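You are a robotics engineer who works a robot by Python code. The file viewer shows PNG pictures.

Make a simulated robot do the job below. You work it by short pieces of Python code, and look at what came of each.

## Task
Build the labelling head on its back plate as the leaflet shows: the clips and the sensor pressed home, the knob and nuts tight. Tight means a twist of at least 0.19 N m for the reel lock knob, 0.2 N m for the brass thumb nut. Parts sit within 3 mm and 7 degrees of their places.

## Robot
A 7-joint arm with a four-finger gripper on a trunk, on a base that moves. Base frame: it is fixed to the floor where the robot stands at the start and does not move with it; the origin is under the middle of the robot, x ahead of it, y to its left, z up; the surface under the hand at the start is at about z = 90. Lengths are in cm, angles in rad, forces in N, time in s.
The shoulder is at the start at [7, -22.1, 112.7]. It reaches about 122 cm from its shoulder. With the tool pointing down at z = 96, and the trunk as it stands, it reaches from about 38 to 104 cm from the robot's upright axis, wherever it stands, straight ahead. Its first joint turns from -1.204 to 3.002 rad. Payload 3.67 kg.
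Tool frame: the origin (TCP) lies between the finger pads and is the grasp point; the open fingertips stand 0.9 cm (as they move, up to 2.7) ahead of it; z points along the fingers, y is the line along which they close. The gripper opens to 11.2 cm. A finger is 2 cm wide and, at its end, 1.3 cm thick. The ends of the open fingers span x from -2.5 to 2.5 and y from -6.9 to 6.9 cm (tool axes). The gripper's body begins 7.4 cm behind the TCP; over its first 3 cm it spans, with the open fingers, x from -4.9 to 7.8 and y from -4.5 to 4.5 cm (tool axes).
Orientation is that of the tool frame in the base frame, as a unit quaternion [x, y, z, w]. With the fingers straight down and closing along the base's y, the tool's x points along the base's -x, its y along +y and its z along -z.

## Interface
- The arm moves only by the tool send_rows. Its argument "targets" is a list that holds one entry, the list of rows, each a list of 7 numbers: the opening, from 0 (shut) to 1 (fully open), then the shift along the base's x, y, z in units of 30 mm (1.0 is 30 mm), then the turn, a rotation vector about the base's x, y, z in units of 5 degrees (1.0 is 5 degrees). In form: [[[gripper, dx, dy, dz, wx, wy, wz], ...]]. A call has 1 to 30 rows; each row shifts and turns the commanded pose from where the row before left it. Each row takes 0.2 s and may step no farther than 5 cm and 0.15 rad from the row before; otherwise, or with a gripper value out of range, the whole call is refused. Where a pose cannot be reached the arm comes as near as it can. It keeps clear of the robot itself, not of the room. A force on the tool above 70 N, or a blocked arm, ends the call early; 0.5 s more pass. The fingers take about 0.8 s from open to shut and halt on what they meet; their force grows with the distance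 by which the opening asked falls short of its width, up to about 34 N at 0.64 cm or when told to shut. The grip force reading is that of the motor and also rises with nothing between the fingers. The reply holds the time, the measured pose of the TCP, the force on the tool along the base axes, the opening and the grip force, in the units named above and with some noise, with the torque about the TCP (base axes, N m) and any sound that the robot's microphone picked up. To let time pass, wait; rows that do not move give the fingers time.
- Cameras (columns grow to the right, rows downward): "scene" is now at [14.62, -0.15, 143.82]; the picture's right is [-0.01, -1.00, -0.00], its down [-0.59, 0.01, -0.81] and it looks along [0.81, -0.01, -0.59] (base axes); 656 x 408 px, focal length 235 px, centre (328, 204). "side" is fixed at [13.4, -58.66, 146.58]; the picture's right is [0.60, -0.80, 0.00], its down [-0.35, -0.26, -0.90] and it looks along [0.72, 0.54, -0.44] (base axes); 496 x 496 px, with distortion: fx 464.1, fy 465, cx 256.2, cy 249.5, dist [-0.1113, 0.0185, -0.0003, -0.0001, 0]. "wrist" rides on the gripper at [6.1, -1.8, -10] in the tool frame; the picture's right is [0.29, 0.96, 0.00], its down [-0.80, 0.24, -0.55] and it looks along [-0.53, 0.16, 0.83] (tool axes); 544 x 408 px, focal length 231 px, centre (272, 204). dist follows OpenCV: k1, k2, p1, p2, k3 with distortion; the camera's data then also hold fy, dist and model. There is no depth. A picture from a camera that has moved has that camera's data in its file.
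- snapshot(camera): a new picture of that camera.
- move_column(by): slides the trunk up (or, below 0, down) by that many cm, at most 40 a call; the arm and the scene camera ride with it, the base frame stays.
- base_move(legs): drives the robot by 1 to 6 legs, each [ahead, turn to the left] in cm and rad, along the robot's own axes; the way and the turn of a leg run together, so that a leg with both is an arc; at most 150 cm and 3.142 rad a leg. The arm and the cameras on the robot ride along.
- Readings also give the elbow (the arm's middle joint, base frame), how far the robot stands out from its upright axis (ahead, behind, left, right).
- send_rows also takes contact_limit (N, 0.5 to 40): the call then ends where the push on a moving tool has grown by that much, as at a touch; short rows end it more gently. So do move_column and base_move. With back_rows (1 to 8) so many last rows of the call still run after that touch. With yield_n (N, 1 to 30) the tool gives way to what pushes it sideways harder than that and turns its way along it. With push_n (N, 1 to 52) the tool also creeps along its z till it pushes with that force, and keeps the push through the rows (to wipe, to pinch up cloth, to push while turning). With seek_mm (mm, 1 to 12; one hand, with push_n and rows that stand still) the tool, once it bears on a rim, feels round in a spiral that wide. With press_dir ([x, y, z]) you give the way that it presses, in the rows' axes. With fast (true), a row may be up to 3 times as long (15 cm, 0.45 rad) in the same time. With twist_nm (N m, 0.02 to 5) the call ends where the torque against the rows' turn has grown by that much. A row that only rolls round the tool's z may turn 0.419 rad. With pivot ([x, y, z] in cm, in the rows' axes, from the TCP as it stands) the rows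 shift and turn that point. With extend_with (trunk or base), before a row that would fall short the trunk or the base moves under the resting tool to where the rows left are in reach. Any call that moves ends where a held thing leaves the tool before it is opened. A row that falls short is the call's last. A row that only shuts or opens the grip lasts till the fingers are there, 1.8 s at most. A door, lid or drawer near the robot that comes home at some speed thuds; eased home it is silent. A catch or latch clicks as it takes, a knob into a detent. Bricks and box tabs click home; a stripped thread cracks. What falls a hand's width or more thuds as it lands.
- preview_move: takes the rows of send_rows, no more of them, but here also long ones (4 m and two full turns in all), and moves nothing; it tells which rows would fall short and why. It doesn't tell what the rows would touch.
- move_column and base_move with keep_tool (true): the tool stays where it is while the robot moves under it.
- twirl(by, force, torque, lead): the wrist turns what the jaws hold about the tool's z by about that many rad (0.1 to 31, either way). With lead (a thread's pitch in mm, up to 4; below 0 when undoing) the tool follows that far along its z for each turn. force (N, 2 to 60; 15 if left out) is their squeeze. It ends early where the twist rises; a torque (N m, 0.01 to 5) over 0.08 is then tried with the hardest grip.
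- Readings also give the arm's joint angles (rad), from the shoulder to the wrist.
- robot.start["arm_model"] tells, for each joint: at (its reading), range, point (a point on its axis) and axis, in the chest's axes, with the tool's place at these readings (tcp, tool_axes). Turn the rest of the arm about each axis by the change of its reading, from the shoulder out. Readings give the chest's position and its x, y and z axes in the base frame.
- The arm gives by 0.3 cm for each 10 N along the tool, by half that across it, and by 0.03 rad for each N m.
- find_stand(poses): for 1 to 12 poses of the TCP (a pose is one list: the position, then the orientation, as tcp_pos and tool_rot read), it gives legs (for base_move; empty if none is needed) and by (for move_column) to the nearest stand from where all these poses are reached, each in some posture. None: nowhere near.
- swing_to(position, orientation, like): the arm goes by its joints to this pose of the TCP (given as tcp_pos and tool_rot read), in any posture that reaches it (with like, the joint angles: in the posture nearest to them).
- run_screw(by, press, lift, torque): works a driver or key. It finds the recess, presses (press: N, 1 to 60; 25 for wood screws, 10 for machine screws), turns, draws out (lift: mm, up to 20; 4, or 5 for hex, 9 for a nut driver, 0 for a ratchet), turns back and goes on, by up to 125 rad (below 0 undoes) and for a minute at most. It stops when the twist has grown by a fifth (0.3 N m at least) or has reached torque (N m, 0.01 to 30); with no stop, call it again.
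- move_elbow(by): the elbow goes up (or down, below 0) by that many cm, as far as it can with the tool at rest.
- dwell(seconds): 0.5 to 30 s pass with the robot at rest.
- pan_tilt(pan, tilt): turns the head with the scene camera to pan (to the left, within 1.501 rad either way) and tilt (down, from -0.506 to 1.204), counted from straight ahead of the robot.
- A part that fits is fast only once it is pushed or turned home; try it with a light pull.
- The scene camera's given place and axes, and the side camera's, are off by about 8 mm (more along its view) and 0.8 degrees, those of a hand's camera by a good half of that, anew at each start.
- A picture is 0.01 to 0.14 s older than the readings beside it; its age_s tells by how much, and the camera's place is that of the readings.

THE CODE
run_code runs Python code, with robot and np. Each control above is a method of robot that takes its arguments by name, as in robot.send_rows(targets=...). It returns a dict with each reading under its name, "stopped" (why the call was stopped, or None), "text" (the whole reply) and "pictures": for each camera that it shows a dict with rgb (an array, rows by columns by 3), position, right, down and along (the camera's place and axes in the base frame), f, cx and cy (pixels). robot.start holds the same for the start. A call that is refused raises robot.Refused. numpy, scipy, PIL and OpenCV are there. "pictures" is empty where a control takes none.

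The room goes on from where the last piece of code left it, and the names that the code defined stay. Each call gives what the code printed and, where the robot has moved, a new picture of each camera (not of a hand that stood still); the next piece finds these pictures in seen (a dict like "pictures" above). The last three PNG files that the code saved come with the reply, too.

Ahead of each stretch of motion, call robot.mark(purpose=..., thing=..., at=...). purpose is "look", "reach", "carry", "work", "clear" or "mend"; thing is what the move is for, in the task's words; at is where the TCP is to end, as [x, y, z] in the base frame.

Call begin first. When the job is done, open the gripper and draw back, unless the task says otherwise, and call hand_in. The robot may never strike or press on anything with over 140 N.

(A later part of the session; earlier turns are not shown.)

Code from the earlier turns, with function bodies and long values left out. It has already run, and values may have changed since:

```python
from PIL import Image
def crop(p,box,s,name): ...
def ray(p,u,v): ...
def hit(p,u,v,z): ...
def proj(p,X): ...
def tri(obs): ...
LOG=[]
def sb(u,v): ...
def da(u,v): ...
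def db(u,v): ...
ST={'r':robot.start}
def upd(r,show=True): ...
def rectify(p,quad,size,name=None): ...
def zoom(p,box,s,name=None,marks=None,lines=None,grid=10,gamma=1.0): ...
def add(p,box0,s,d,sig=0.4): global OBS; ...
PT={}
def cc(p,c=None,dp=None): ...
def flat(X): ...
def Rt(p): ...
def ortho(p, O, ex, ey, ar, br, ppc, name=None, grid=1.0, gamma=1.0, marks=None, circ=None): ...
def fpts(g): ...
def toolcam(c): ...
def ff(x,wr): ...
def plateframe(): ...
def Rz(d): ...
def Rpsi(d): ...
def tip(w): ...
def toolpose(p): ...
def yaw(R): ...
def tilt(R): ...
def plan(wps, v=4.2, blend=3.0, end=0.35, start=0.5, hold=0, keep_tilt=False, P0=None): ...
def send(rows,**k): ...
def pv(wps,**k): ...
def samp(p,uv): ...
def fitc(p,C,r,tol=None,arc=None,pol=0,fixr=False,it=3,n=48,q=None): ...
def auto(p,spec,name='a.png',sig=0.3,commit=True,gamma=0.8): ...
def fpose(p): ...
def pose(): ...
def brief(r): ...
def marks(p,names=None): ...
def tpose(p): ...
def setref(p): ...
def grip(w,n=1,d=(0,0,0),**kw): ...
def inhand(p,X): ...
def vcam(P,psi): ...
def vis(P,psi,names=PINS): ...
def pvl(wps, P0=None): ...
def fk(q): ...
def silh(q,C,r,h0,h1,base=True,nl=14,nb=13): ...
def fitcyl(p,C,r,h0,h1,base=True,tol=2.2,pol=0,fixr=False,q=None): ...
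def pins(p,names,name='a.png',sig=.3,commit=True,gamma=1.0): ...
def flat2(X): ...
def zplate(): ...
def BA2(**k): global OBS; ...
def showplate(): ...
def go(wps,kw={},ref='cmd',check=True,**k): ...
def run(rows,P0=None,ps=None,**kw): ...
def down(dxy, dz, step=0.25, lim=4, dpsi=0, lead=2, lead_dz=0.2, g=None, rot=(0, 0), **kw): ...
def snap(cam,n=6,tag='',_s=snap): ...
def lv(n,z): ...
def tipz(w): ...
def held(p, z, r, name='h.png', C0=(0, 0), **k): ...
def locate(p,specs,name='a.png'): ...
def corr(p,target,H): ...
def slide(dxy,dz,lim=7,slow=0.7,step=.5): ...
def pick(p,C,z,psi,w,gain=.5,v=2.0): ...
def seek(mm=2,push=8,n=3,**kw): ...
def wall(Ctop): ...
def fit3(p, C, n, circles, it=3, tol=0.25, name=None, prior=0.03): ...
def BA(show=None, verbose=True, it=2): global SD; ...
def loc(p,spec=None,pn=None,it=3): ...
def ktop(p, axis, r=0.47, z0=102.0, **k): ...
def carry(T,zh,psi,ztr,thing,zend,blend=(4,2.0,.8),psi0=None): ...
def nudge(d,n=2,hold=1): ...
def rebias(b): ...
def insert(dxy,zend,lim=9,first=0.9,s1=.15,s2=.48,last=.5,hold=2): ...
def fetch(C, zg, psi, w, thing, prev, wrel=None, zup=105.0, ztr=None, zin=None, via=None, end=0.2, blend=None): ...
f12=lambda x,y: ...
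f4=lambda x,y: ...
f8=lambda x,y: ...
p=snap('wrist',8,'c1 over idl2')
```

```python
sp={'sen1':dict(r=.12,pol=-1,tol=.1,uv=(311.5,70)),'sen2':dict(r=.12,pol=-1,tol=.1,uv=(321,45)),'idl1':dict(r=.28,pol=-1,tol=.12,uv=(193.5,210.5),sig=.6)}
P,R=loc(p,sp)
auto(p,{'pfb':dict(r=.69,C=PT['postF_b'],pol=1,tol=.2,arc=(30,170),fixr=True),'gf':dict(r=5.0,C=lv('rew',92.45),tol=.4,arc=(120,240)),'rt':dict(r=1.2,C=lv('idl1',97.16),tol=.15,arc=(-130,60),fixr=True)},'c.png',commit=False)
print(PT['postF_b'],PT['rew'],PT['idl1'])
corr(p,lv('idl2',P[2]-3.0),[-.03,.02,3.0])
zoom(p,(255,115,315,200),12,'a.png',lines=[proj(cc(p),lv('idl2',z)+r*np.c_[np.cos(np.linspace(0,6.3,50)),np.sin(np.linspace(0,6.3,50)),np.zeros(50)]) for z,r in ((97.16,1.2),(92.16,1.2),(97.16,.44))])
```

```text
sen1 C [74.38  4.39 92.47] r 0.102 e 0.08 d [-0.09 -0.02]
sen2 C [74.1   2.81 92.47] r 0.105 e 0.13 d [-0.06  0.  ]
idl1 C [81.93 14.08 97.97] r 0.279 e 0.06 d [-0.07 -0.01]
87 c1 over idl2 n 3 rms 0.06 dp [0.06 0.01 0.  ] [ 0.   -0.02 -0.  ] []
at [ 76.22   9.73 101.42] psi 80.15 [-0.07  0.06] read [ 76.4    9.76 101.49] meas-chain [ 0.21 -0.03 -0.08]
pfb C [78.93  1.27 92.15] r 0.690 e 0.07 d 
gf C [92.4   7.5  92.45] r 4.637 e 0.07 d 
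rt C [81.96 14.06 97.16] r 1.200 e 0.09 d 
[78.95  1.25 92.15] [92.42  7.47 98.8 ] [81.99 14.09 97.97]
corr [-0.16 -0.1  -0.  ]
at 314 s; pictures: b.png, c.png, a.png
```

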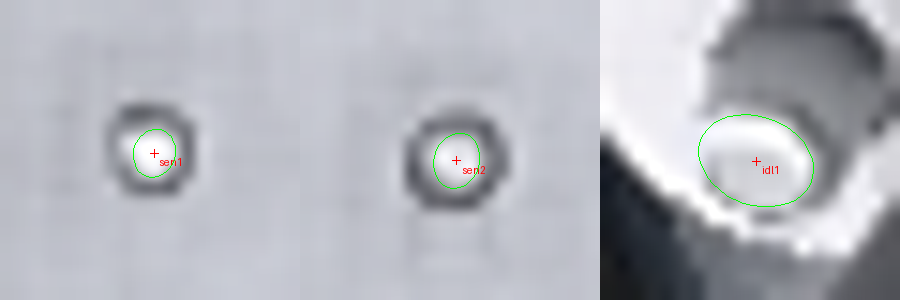

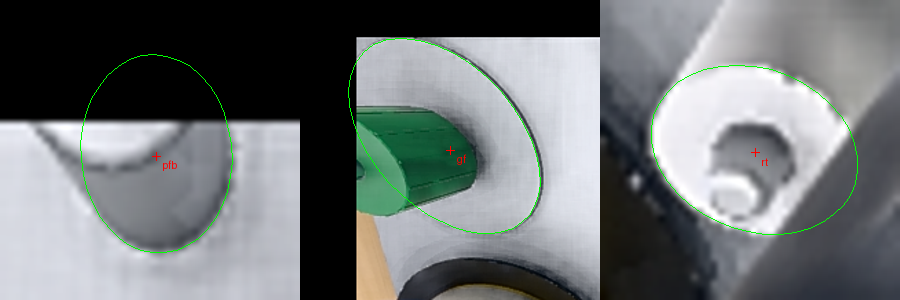

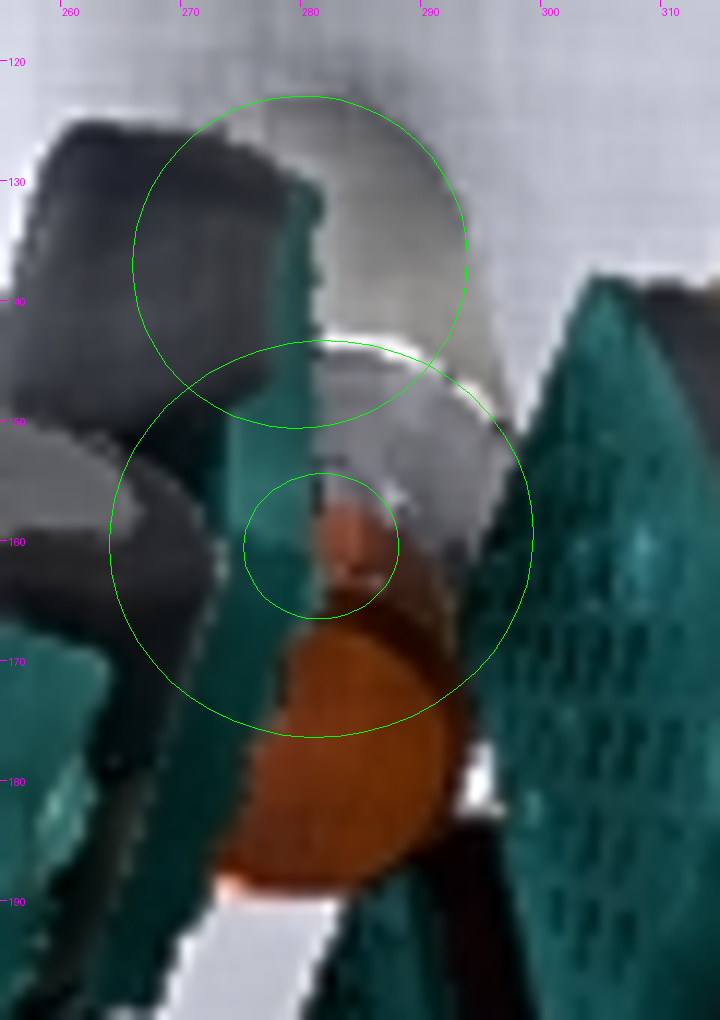

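```python
c0=(ST['cmd'][0]+[-.11,-.08,0],ST['cmd'][1])
r=down((-.11,-.08),1.3,step=.14,lim=7)
p=snap('wrist',8,'c1 touch')
sp={'sen1':dict(r=.12,pol=-1,tol=.1),'sen2':dict(r=.12,pol=-1,tol=.1),'idl1':dict(r=.28,pol=-1,tol=.14,sig=.6)}
P,R=loc(p,sp)
corr(p,lv('idl2',P[2]-3.0),[-.03,.02,3.0])
zoom(p,(255,115,315,200),12,'a.png')
```

```text
t315.6 P [ 76.08   9.51 100.96] psi 80.18 tilt [-0.17  0.29] F [-1.3, 3.0, -0.9] T [0.11, 0.04, -0.03] w 1.4 gf 33.9 j7 -0.25 | stop: stopped in row 7: the force on the tool changed by as much as was asked; the commanded pose now lies on the row's line, as far along as the tool got ["stopped in row 7: the force on the tool changed by as much as was asked; the commanded pose now lies on the row's line, as far along as the tool got"]
sen1 C [74.49  4.34 92.47] r 0.098 e 0.08 d [ 0.03 -0.05]
sen2 C [74.18  2.78 92.47] r 0.098 e 0.05 d [ 0.02 -0.04]
idl1 C [82.04 14.04 97.97] r 0.296 e 0.09 d [ 0.05 -0.05]
88 c1 touch n 3 rms 0.13 dp [-0.03  0.04 -0.01] [ 0.01 -0.    0.02] []
at [ 76.06   9.55 100.95] psi 80.20 [-0.17  0.29] read [ 76.09   9.65 101.11] meas-chain None
corr [ 0.    0.06 -0.  ]
at 316 s; pictures: scene, wrist, side, b.png, a.png
```

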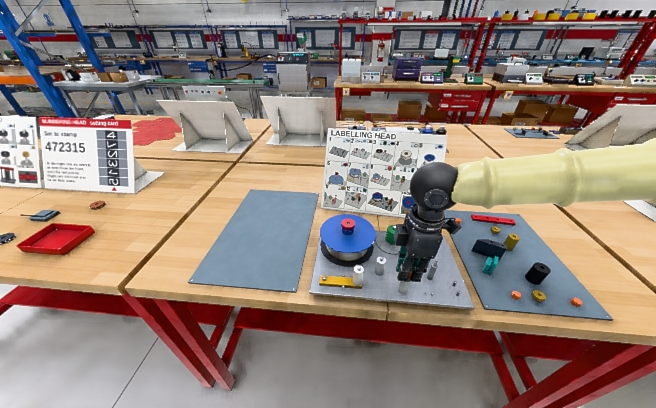

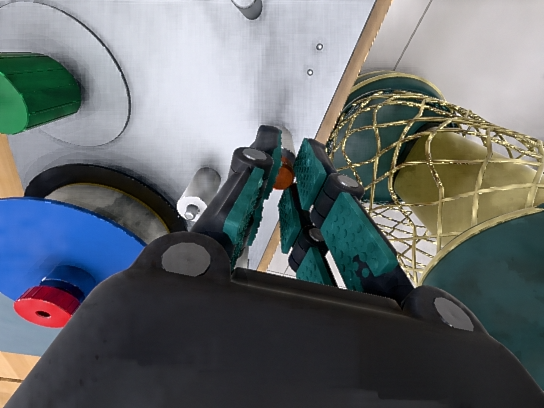

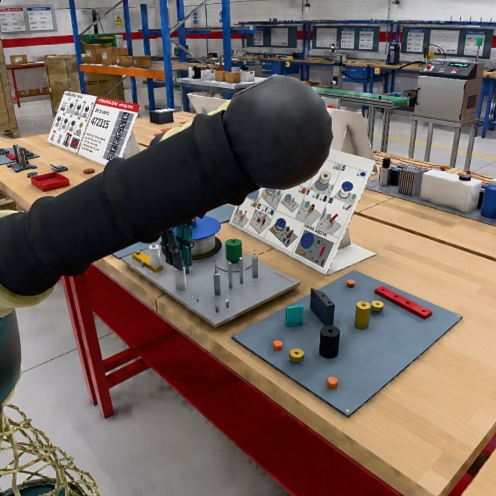

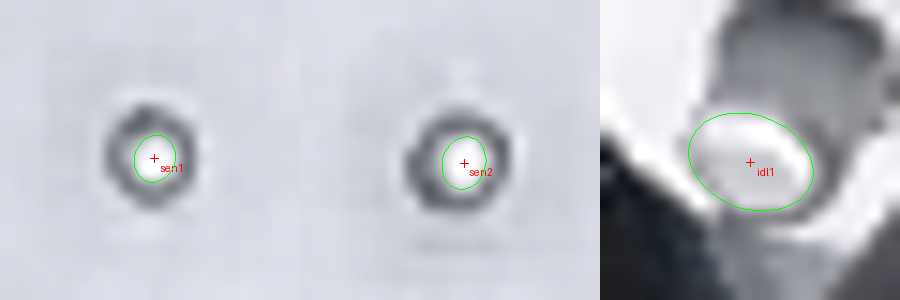

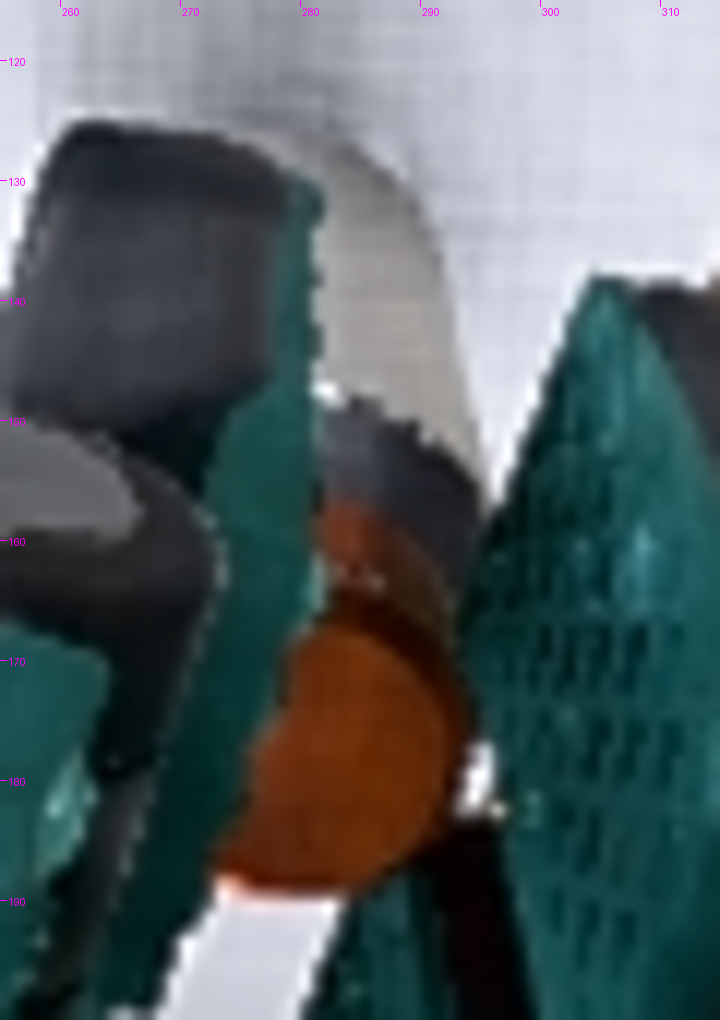

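```python
ST['cmd']=(np.array([76.06,9.53,100.95]),c0[1])
g=0
r=run([[g,-.03/3,.09/3,0,0,0,0]]+[[g,0,0,-.12/3,0,0,0]]*6+[[g,0,0,0,0,0,0]]*2,contact_limit=20)
p=snap('wrist',8,'c1 press')
P,R=loc(p,sp)
corr(p,lv('idl2',P[2]-3.0),[-.03,.02,3.0])
zoom(p,(255,115,315,200),12,'a.png')
```

```text
t317.5 P [ 76.01   9.62 100.41] psi 80.15 tilt [-0.04 -0.01] F [1.4, 0.5, 0.5] T [0.03, -0.05, -0.02] w 1.4 gf 33.4 j7 -0.24 | stop: None ['mean force: [-0.03, -0.22, -0.08]']
   cmd [ 76.03   9.62 100.23] meas-cmd [-0.02 -0.    0.18]
sen1 C [74.43  4.37 92.47] r 0.104 e 0.09 d [-0.03 -0.03]
sen2 C [74.13  2.8  92.47] r 0.115 e 0.18 d [-0.03 -0.02]
idl1 C [81.97 14.08 97.97] r 0.270 e 0.09 d [-0.02 -0.01]
89 c1 press n 3 rms 0.04 dp [ 0.02  0.02 -0.01] [ 0.   -0.01 -0.  ] []
at [ 76.03   9.64 100.4 ] psi 80.15 [-0.04 -0.01] read [ 76.05   9.65 100.47] meas-chain [0.   0.02 0.17]
corr [ 0.02 -0.01 -0.  ]
at 318 s; pictures: scene, wrist, side, b.png, a.png
```

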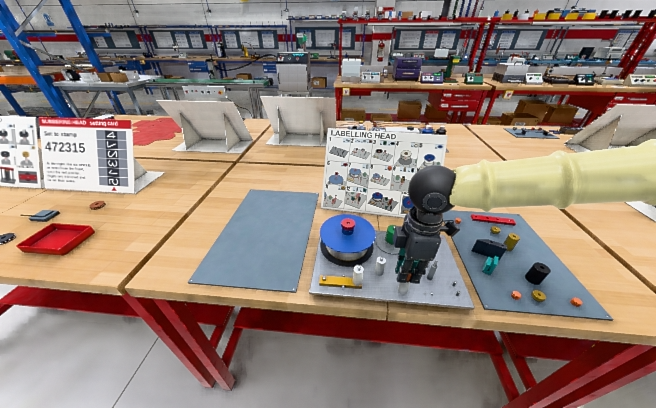

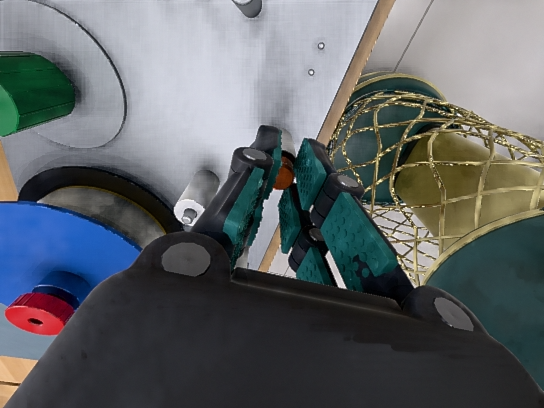

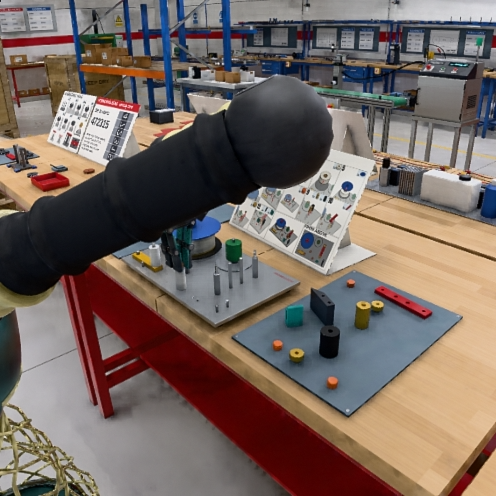

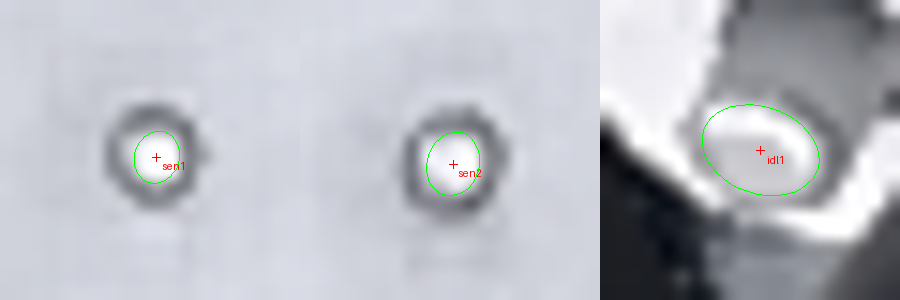

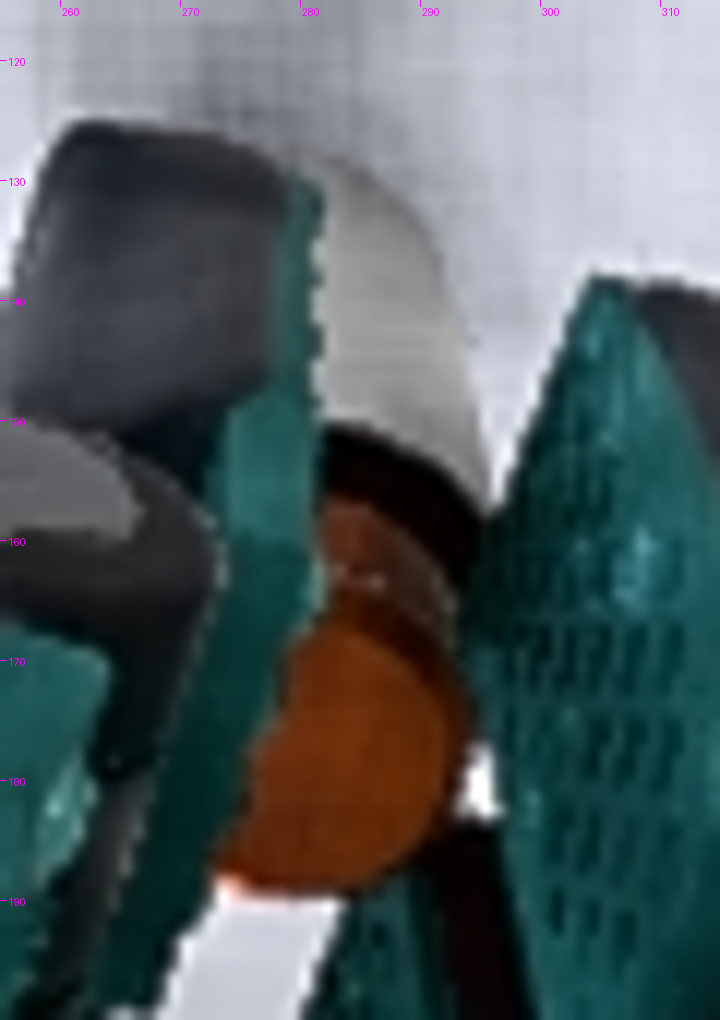

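```python
rebias([0,0,.17])
robot.mark(purpose='work',thing='orange clip',at=[76.04,9.64,100.15])
r=run([[0,0,0,-.14/3,0,0,0]]*6+[[0,0,0,0,0,0,0]]*2,contact_limit=30)
p=snap('wrist',8,'c1 press2')
P,R=loc(p,sp)
zoom(p,(255,115,315,200),12,'a.png')
```

```text
t319.3 P [ 76.06   9.58 100.33] psi 80.12 tilt [-0.03  0.14] F [-0.4, -1.0, 22.3] T [0.03, 0.11, -0.02] w 1.4 gf 33.6 j7 -0.25 | stop: None ['mean force: [-0.67, -0.66, 21.03]', 'heard: snap']
   cmd [76.03  9.62 99.56] meas-cmd [ 0.03 -0.04  0.77]
sen1 C [74.5   4.34 92.48] r 0.105 e 0.08 d [ 0.04 -0.05]
sen2 C [74.2   2.77 92.48] r 0.113 e 0.13 d [ 0.04 -0.05]
idl1 C [82.12 14.05 97.97] r 0.336 e 0.17 d [ 0.12 -0.04]
90 c1 press2 n 3 rms 0.29 dp [-0.06  0.05 -0.04] [ 0.   -0.    0.04] []
at [ 76.     9.63 100.29] psi 80.16 [-0.03  0.15] read [ 76.07   9.63 100.42] meas-chain [-0.03  0.01  0.73]
at 319 s; pictures: scene, wrist, side, b.png, a.png
```

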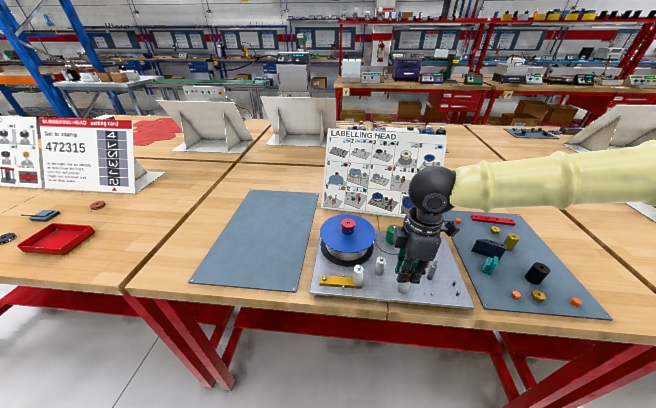

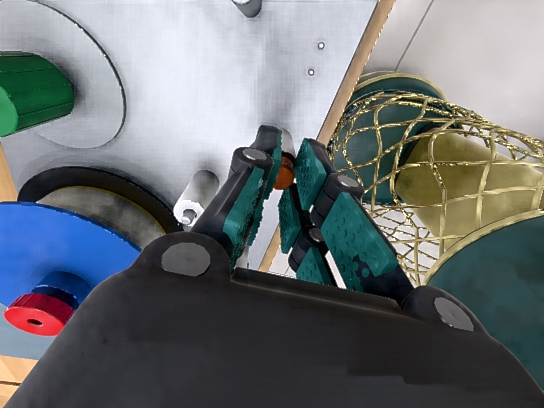

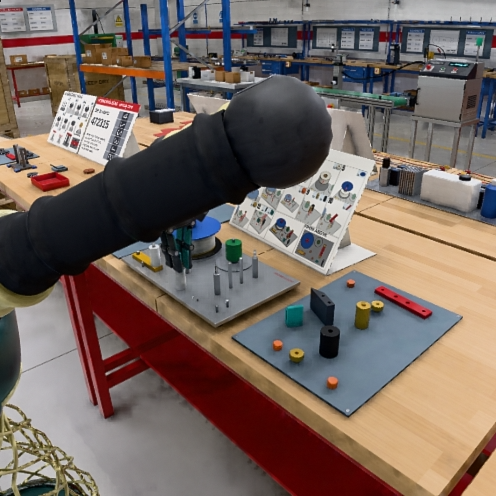

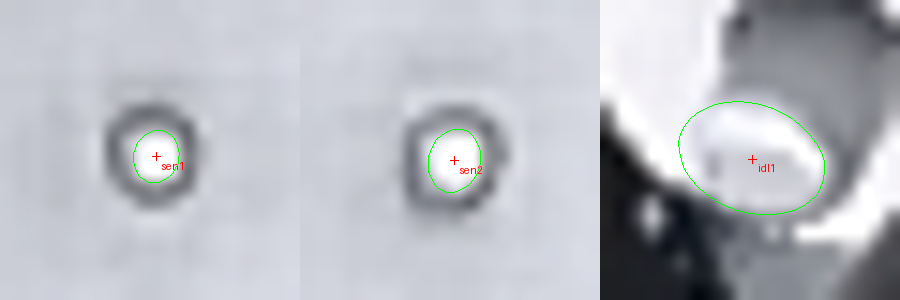

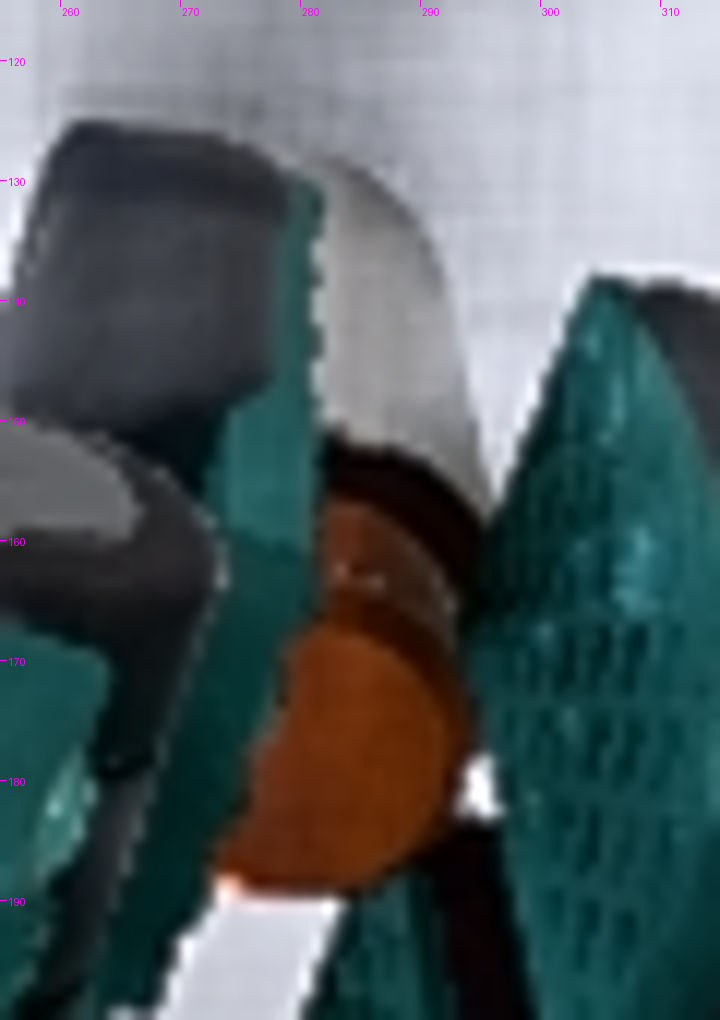

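```python
r=run([[0,0,0,.47/3,0,0,0]]*2+[[0,0,0,0,0,0,0]]*2)
print(r.get('mean force'))
```

```text
t320.2 P [ 76.04   9.63 100.29] psi 80.07 tilt [-0.2   0.11] F [-0.4, -1.1, -5.5] T [0.03, 0.14, -0.01] w 1.4 gf 33.8 j7 -0.25 | stop: None ['mean force: [-1.21, -1.1, -5.17]']
   cmd [ 76.03   9.62 100.5 ] meas-cmd [ 0.01  0.01 -0.21]
[-1.21, -1.1, -5.17]
at 320 s; pictures: scene, wrist, side
```

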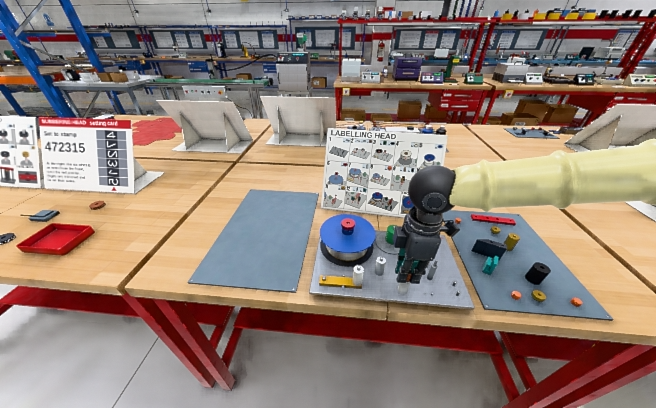

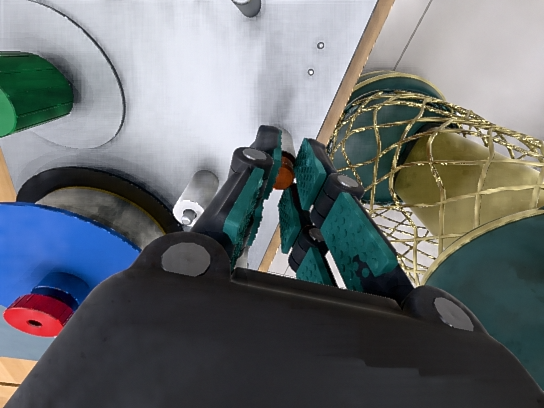

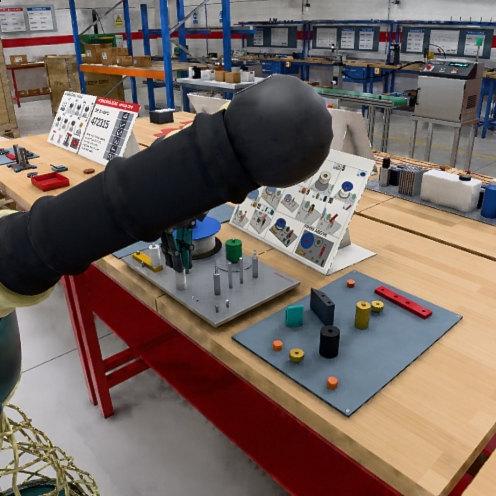

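```python
fetch(PT['c2']+[0,.08,0],93.5,70,3.3,'orange clip','orange clip',wrel=3.2,zup=104,ztr=102.2,zin=98.5,end=.16,via=[([74.6,0,103.8],76,3.3)])
print(ST['r']['elbow'],ST['r']['joint angles'])
def clipfit(p,d,name='h.png'):
    # silhouette of a clip in the finger frame (shoulder circle far side + foot circle near side)
    a=held(p,d+.15,.9,tol=.3,arc=(-100,60),fixr=True,name=name); return a
p=snap('wrist',8,'at c2')
zoom(p,(0,0,544,330),2.7,'w.png',grid=20,marks=marks(p))
held(p,1.8,.9,tol=.3,arc=(-110,80))
```

```text
t322.1 P [ 76.2    9.64 100.52] psi 80.15 tilt [-0.47  0.29] F [-0.4, 0.9, 0.1] T [0.03, -0.03, 0.0] w 3.19 gf 0.1 j7 -0.25 | stop: None ['mean force: [-0.64, -1.63, -0.18]']
   cmd [ 76.03   9.62 100.5 ] meas-cmd [0.17 0.02 0.02]
t324.9 P [ 72.62 -19.02  93.41] psi 70.02 tilt [0.19 0.03] F [-0.2, 0.7, -0.6] T [0.0, -0.01, -0.01] w 3.19 gf 0.1 j7 -0.65 | stop: None []
   cmd [ 72.76 -19.04  93.5 ] meas-cmd [-0.14  0.02 -0.09]
[30.61, -41.71, 109.59] [2.585, 1.651, 0.66, 2.251, -1.562, -1.691, -0.654]
held [ 0.03 -0.14  1.8 ] r 0.885 e 0.42
at 325 s; pictures: scene, wrist, side, w.png, h.png
```

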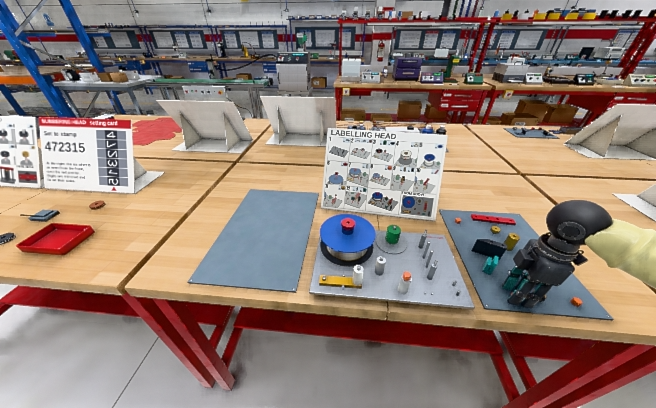

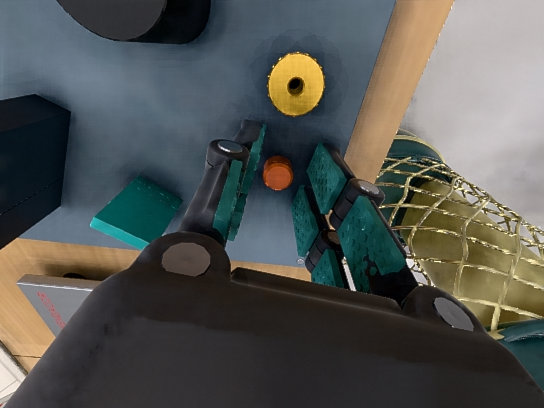

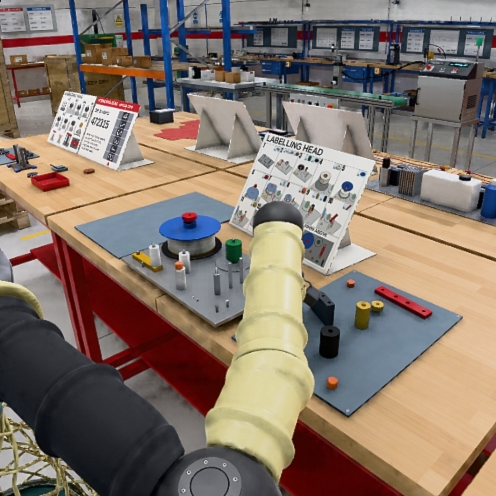

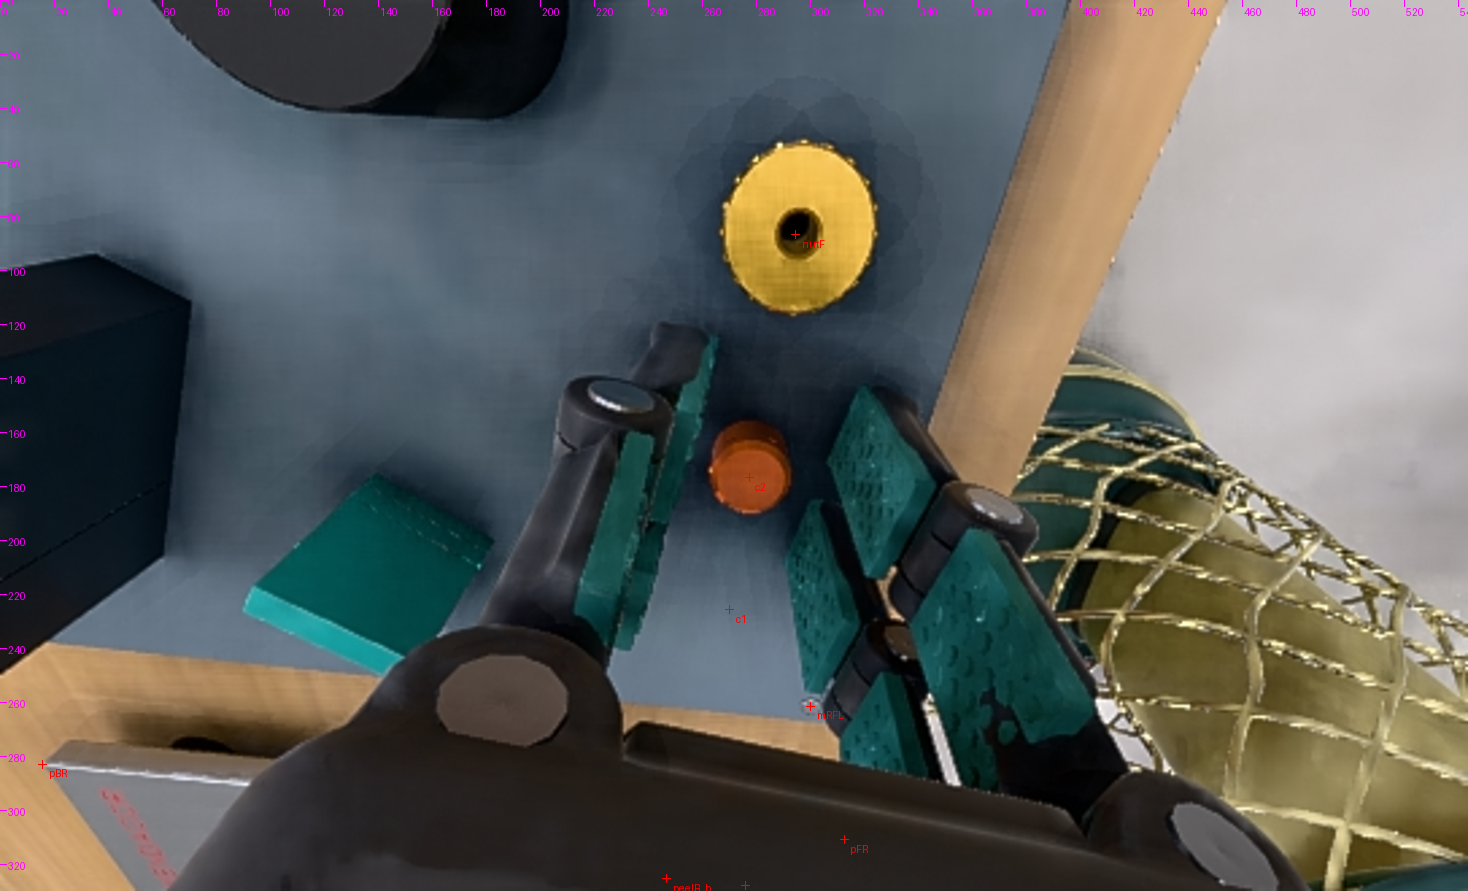

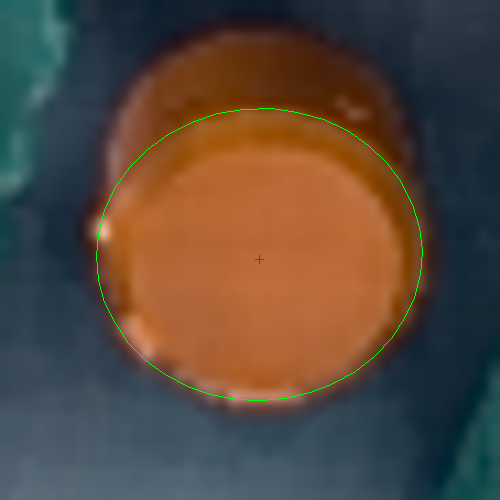

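```python
pC2=p
grip(0,n=2)
zg=pose()[0][2]
carry(PT['idl1'],101.5,40,104,'orange clip',100.3)
print(ST['r']['elbow'],ST['r']['joint angles'])
p=snap('wrist',8,'c2 over idl1')
zoom(p,(0,0,544,330),2.7,'w.png',grid=20,marks=marks(p))
im=Image.new('RGB',(1440,1020))
for k,q in enumerate((LOG[87],p)): im.paste(zoom(q,(255,115,315,200),12),(720*k,0))
im.save('a.png')
```

```text
t325.9 P [ 72.65 -19.01  93.46] psi 70.02 tilt [0.2  0.07] F [-0.3, 0.7, -0.3] T [0.02, 0.02, 0.02] w 1.46 gf 33.7 j7 -0.65 | stop: None ['mean force: [0.17, 0.01, 0.04]']
   cmd [ 72.76 -19.04  93.5 ] meas-cmd [-0.11  0.04 -0.04]
t329.5 P [ 81.95  14.04 101.55] psi 40.17 tilt [ 0.18 -0.14] F [-0.1, -0.8, 0.0] T [0.02, 0.0, 0.02] w 1.46 gf 33.6 j7 0.43 | stop: None []
   cmd [ 82.    14.09 101.5 ] meas-cmd [-0.05 -0.05  0.05]
[59.54, -25.21, 139.9] [2.368, 0.761, 0.888, 2.231, -1.162, -1.201, 0.428]
at 330 s; pictures: scene, wrist, side, w.png, a.png
```

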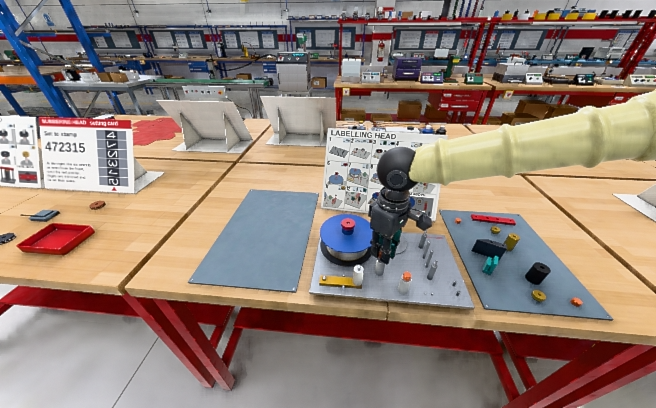

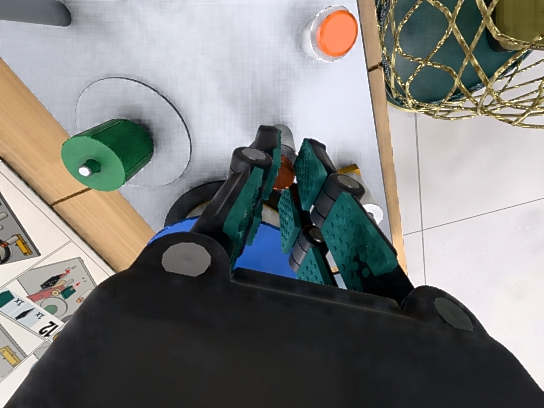

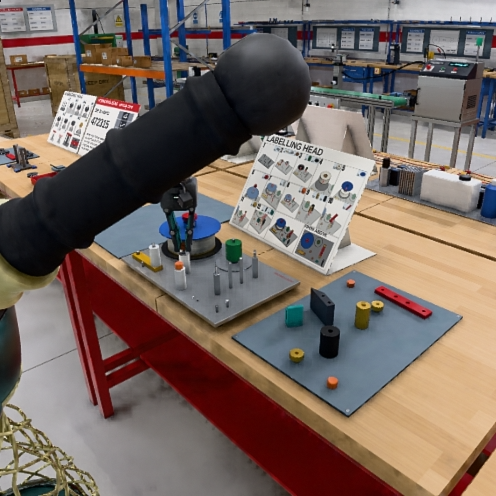

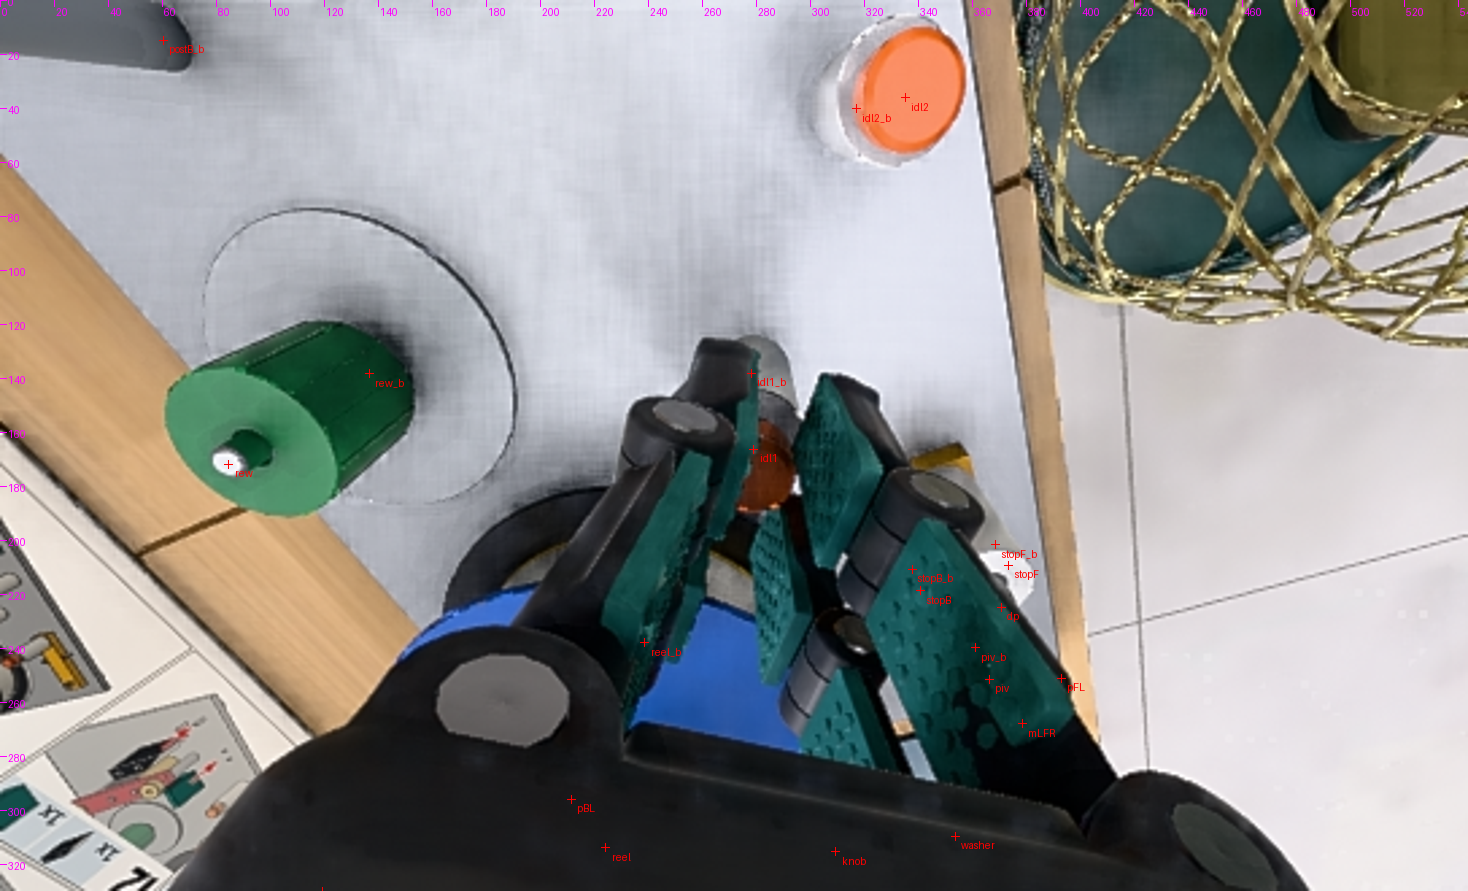

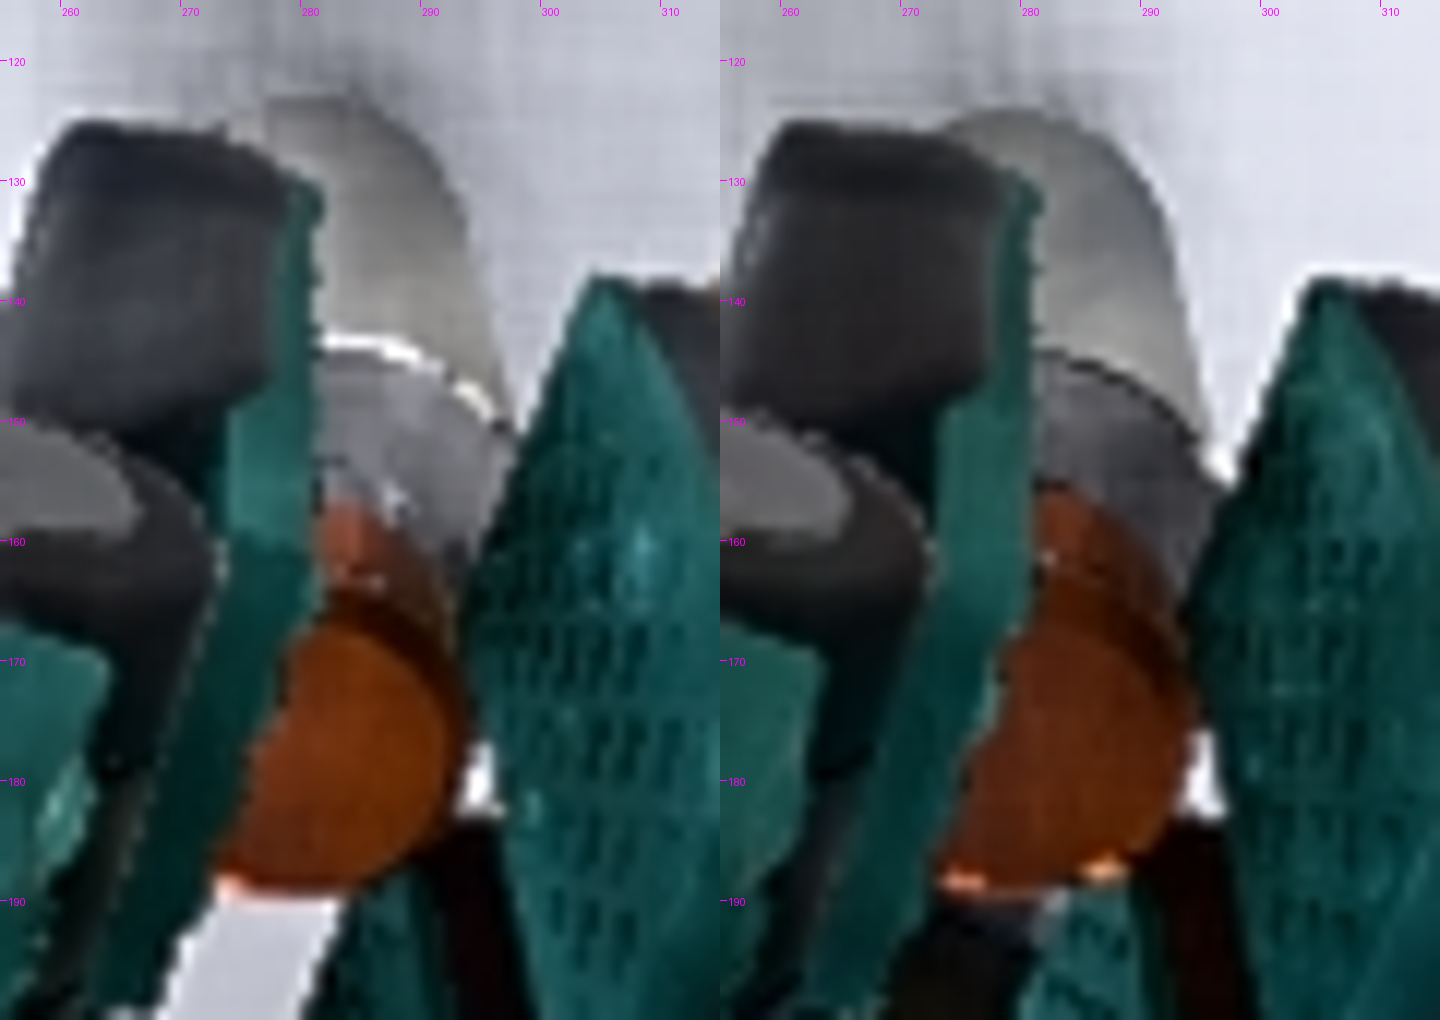

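```python
sp1={'rew':dict(r=.28,pol=-1,tol=.15,sig=.4)}
P,R=loc(p,sp1,[('postB',dict(h1=2.5))])
o=auto(p,{'ct':dict(r=.75,C=lv('idl2',98.68),pol=-1,tol=.1),'rt':dict(r=1.2,C=lv('idl2',97.16),tol=.12,arc=(150,300),fixr=True),'r1t':dict(r=1.2,C=lv('idl1',97.16),tol=.15,arc=(140,200),fixr=True),'r1b':dict(r=1.2,C=lv('idl1',92.16),tol=.15,arc=(130,220),fixr=True),'gf':dict(r=4.637,C=lv('rew',92.45),tol=.3,arc=(100,280))},'a.png',commit=False)
print(PT['idl2'],PT['idl1'],PT['rew'])
corr(p,lv('idl1',P[2]-3.1),[.03,-.01,3.1])
```

```text
rew C [92.44  7.44 98.8 ] r 0.308 e 0.25 d [ 0.02 -0.02]
postB [89.89 -0.95 92.15] r 0.691 e 0.07 d [-0.04 -0.04]
92 c2 over idl1 n 2 rms 0.09 dp [ 0.04  0.02 -0.04] [-0.   -0.01  0.02] []
at [ 81.99  14.06 101.51] psi 40.19 [ 0.19 -0.14] read [ 82.04  14.12 101.56] meas-chain [-0.01 -0.03  0.01]
ct C [76.02  9.65 98.68] r 0.728 e 0.06 d 
rt C [75.97  9.7  97.16] r 1.200 e 0.15 d 
r1t C [81.98 13.95 97.16] r 1.200 e 0.18 d 
r1b C [81.97 14.16 92.16] r 1.200 e 0.10 d 
gf C [92.4   7.51 92.45] r 4.632 e 0.07 d 
[76.03  9.66 97.96] [81.99 14.08 97.97] [92.42  7.47 98.81]
corr [ 0.01  0.06 -0.  ]
at 330 s; pictures: b.png, c.png, a.png
```

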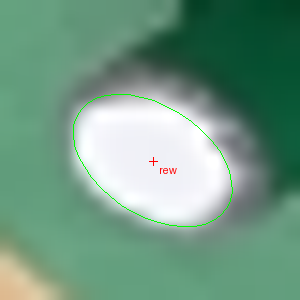

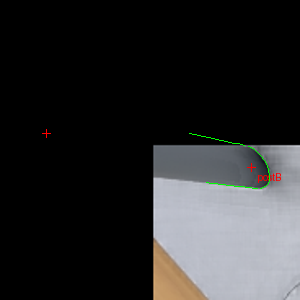

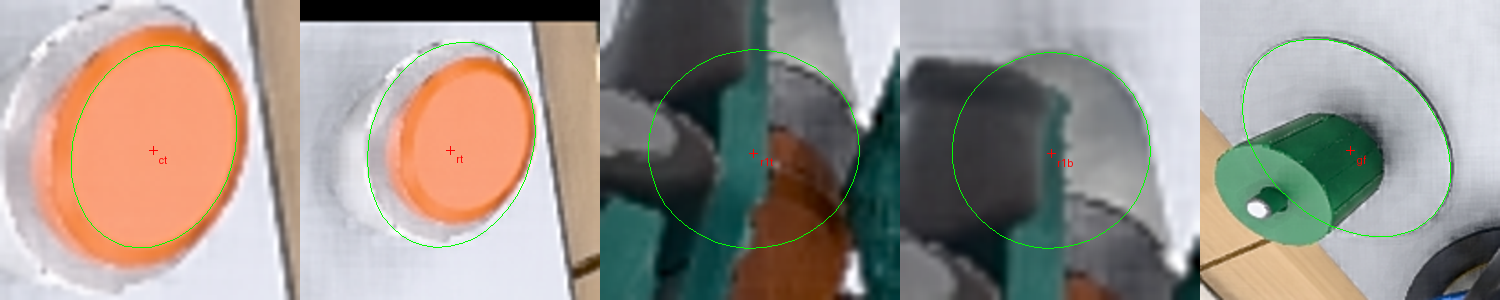

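```python
def clip_on(dxy,zseat,at,push=.66,lim=9):
    c=ST['cmd'][0].copy(); ST['last']=(c+np.r_[dxy,0],ST['cmd'][1])
    dz=c[2]-(zseat+.2);n=int(np.ceil(dz/.15))
    r=run([[0,dxy[0]/3*(k==0),dxy[1]/3*(k==0),-dz/n/3,0,0,0] for k in range(n)],contact_limit=lim)
    if r['stopped'] or r['ft_force'][2]>6: return r
    robot.mark(purpose='work',thing='orange clip',at=[float(at[0]),float(at[1]),float(zseat)])
    return run([[0,0,0,-(.2+push)/5/3,0,0,0]]*5+[[0,0,0,0,0,0,0]]*1,contact_limit=30)
r=clip_on((0.01,0.06),100.38,PT['idl1'])
```

```text
t331.2 P [ 81.91  14.07 100.57] psi 40.17 tilt [ 0.22 -0.16] F [0.7, -3.0, 0.4] T [-0.07, -0.02, -0.01] w 1.46 gf 33.5 j7 0.44 | stop: None []
   cmd [ 82.01  14.15 100.58] meas-cmd [-0.09 -0.07 -0.01]
t332.6 P [ 81.9   14.09 100.31] psi 40.20 tilt [ 0.24 -0.24] F [-0.2, -4.7, 14.4] T [-0.14, 0.02, 0.0] w 1.46 gf 33.8 j7 0.44 | stop: None ['heard: snap']
   cmd [82.01 14.15 99.72] meas-cmd [-0.11 -0.05  0.59]
at 333 s; pictures: scene, wrist, side
```

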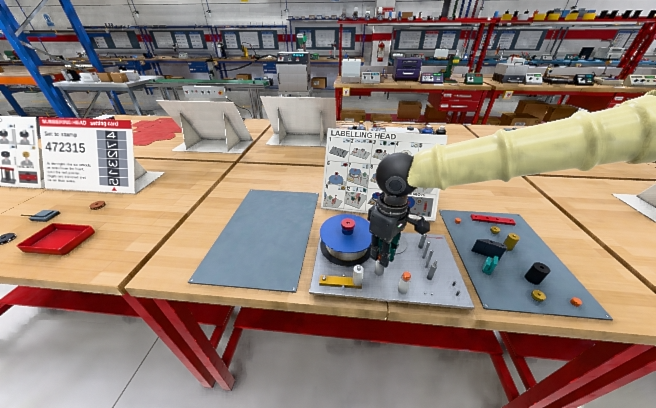

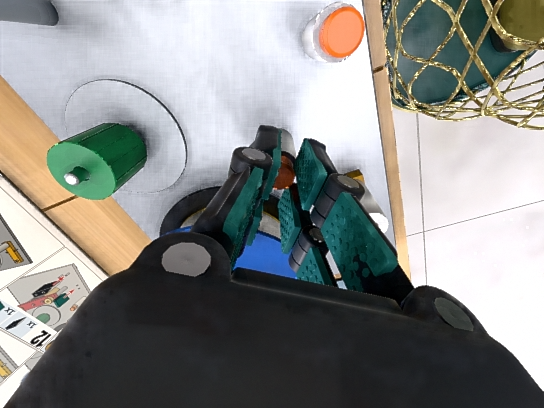

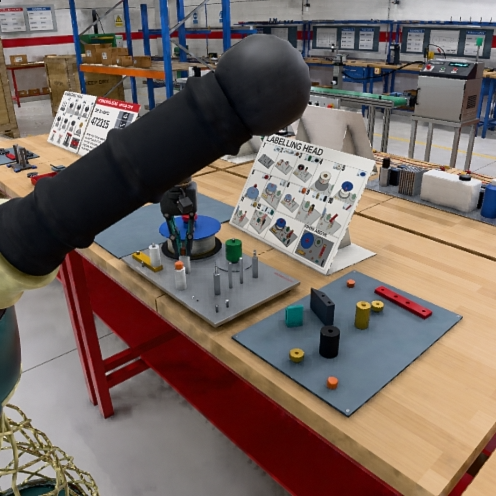

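```python
pL=snap('wrist',12,'leaflet 12')
im=zoom(pL,(0,255,100,355),10,grid=0).rotate(135,Image.BICUBIC,expand=True);im.save('a.png')
def unload(dz,d=(0,0)): return run([[0,d[0]/3,d[1]/3,dz/3,0,0,0]])
robot.mark(purpose='clear',thing='orange clip',at=[82.,14.1,104.])
unload(.55,(0,-.07))
fetch(PT['c3'],93.5,0,3.4,'orange clip','orange clip',wrel=3.2,zup=104.4,ztr=102.2,zin=98.5,end=.16,via=[([78,0,104.2],28,3.3)])
print(ST['r']['elbow'],ST['r']['joint angles'])
p=snap('wrist',8,'at c3')
held(p,1.8,.9,tol=.3,arc=(-110,80))
```

```text
t333.1 P [ 82.01  14.09 100.43] psi 40.12 tilt [ 0.02 -0.02] F [-3.2, 0.5, 1.7] T [0.06, 0.07, -0.01] w 1.46 gf 34.2 j7 0.43 | stop: None []
   cmd [ 82.01  14.08 100.27] meas-cmd [-0.    0.02  0.16]
t333.7 P [ 82.15  14.01 100.23] psi 40.07 tilt [-0.1   0.06] F [0.5, 0.8, 0.4] T [0.01, 0.01, 0.03] w 3.22 gf 0.0 j7 0.43 | stop: None ['mean force: [-2.09, -0.17, 1.55]']
   cmd [ 82.01  14.08 100.27] meas-cmd [ 0.14 -0.06 -0.04]
t337.6 P [ 69.65 -32.43  93.46] psi 0.11 tilt [0.03 0.09] F [-0.4, -0.3, 0.4] T [0.01, -0.03, -0.02] w 3.27 gf 0.1 j7 0.24 | stop: None []
   cmd [ 69.74 -32.46  93.5 ] meas-cmd [-0.09  0.03 -0.04]
[23.55, -40.17, 103.54] [2.424, 1.834, 0.927, 2.086, -1.653, -1.833, 0.241]
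held [-0.09  0.06  1.8 ] r 0.765 e 0.30
at 338 s; pictures: scene, wrist, side, a.png, h.png
```

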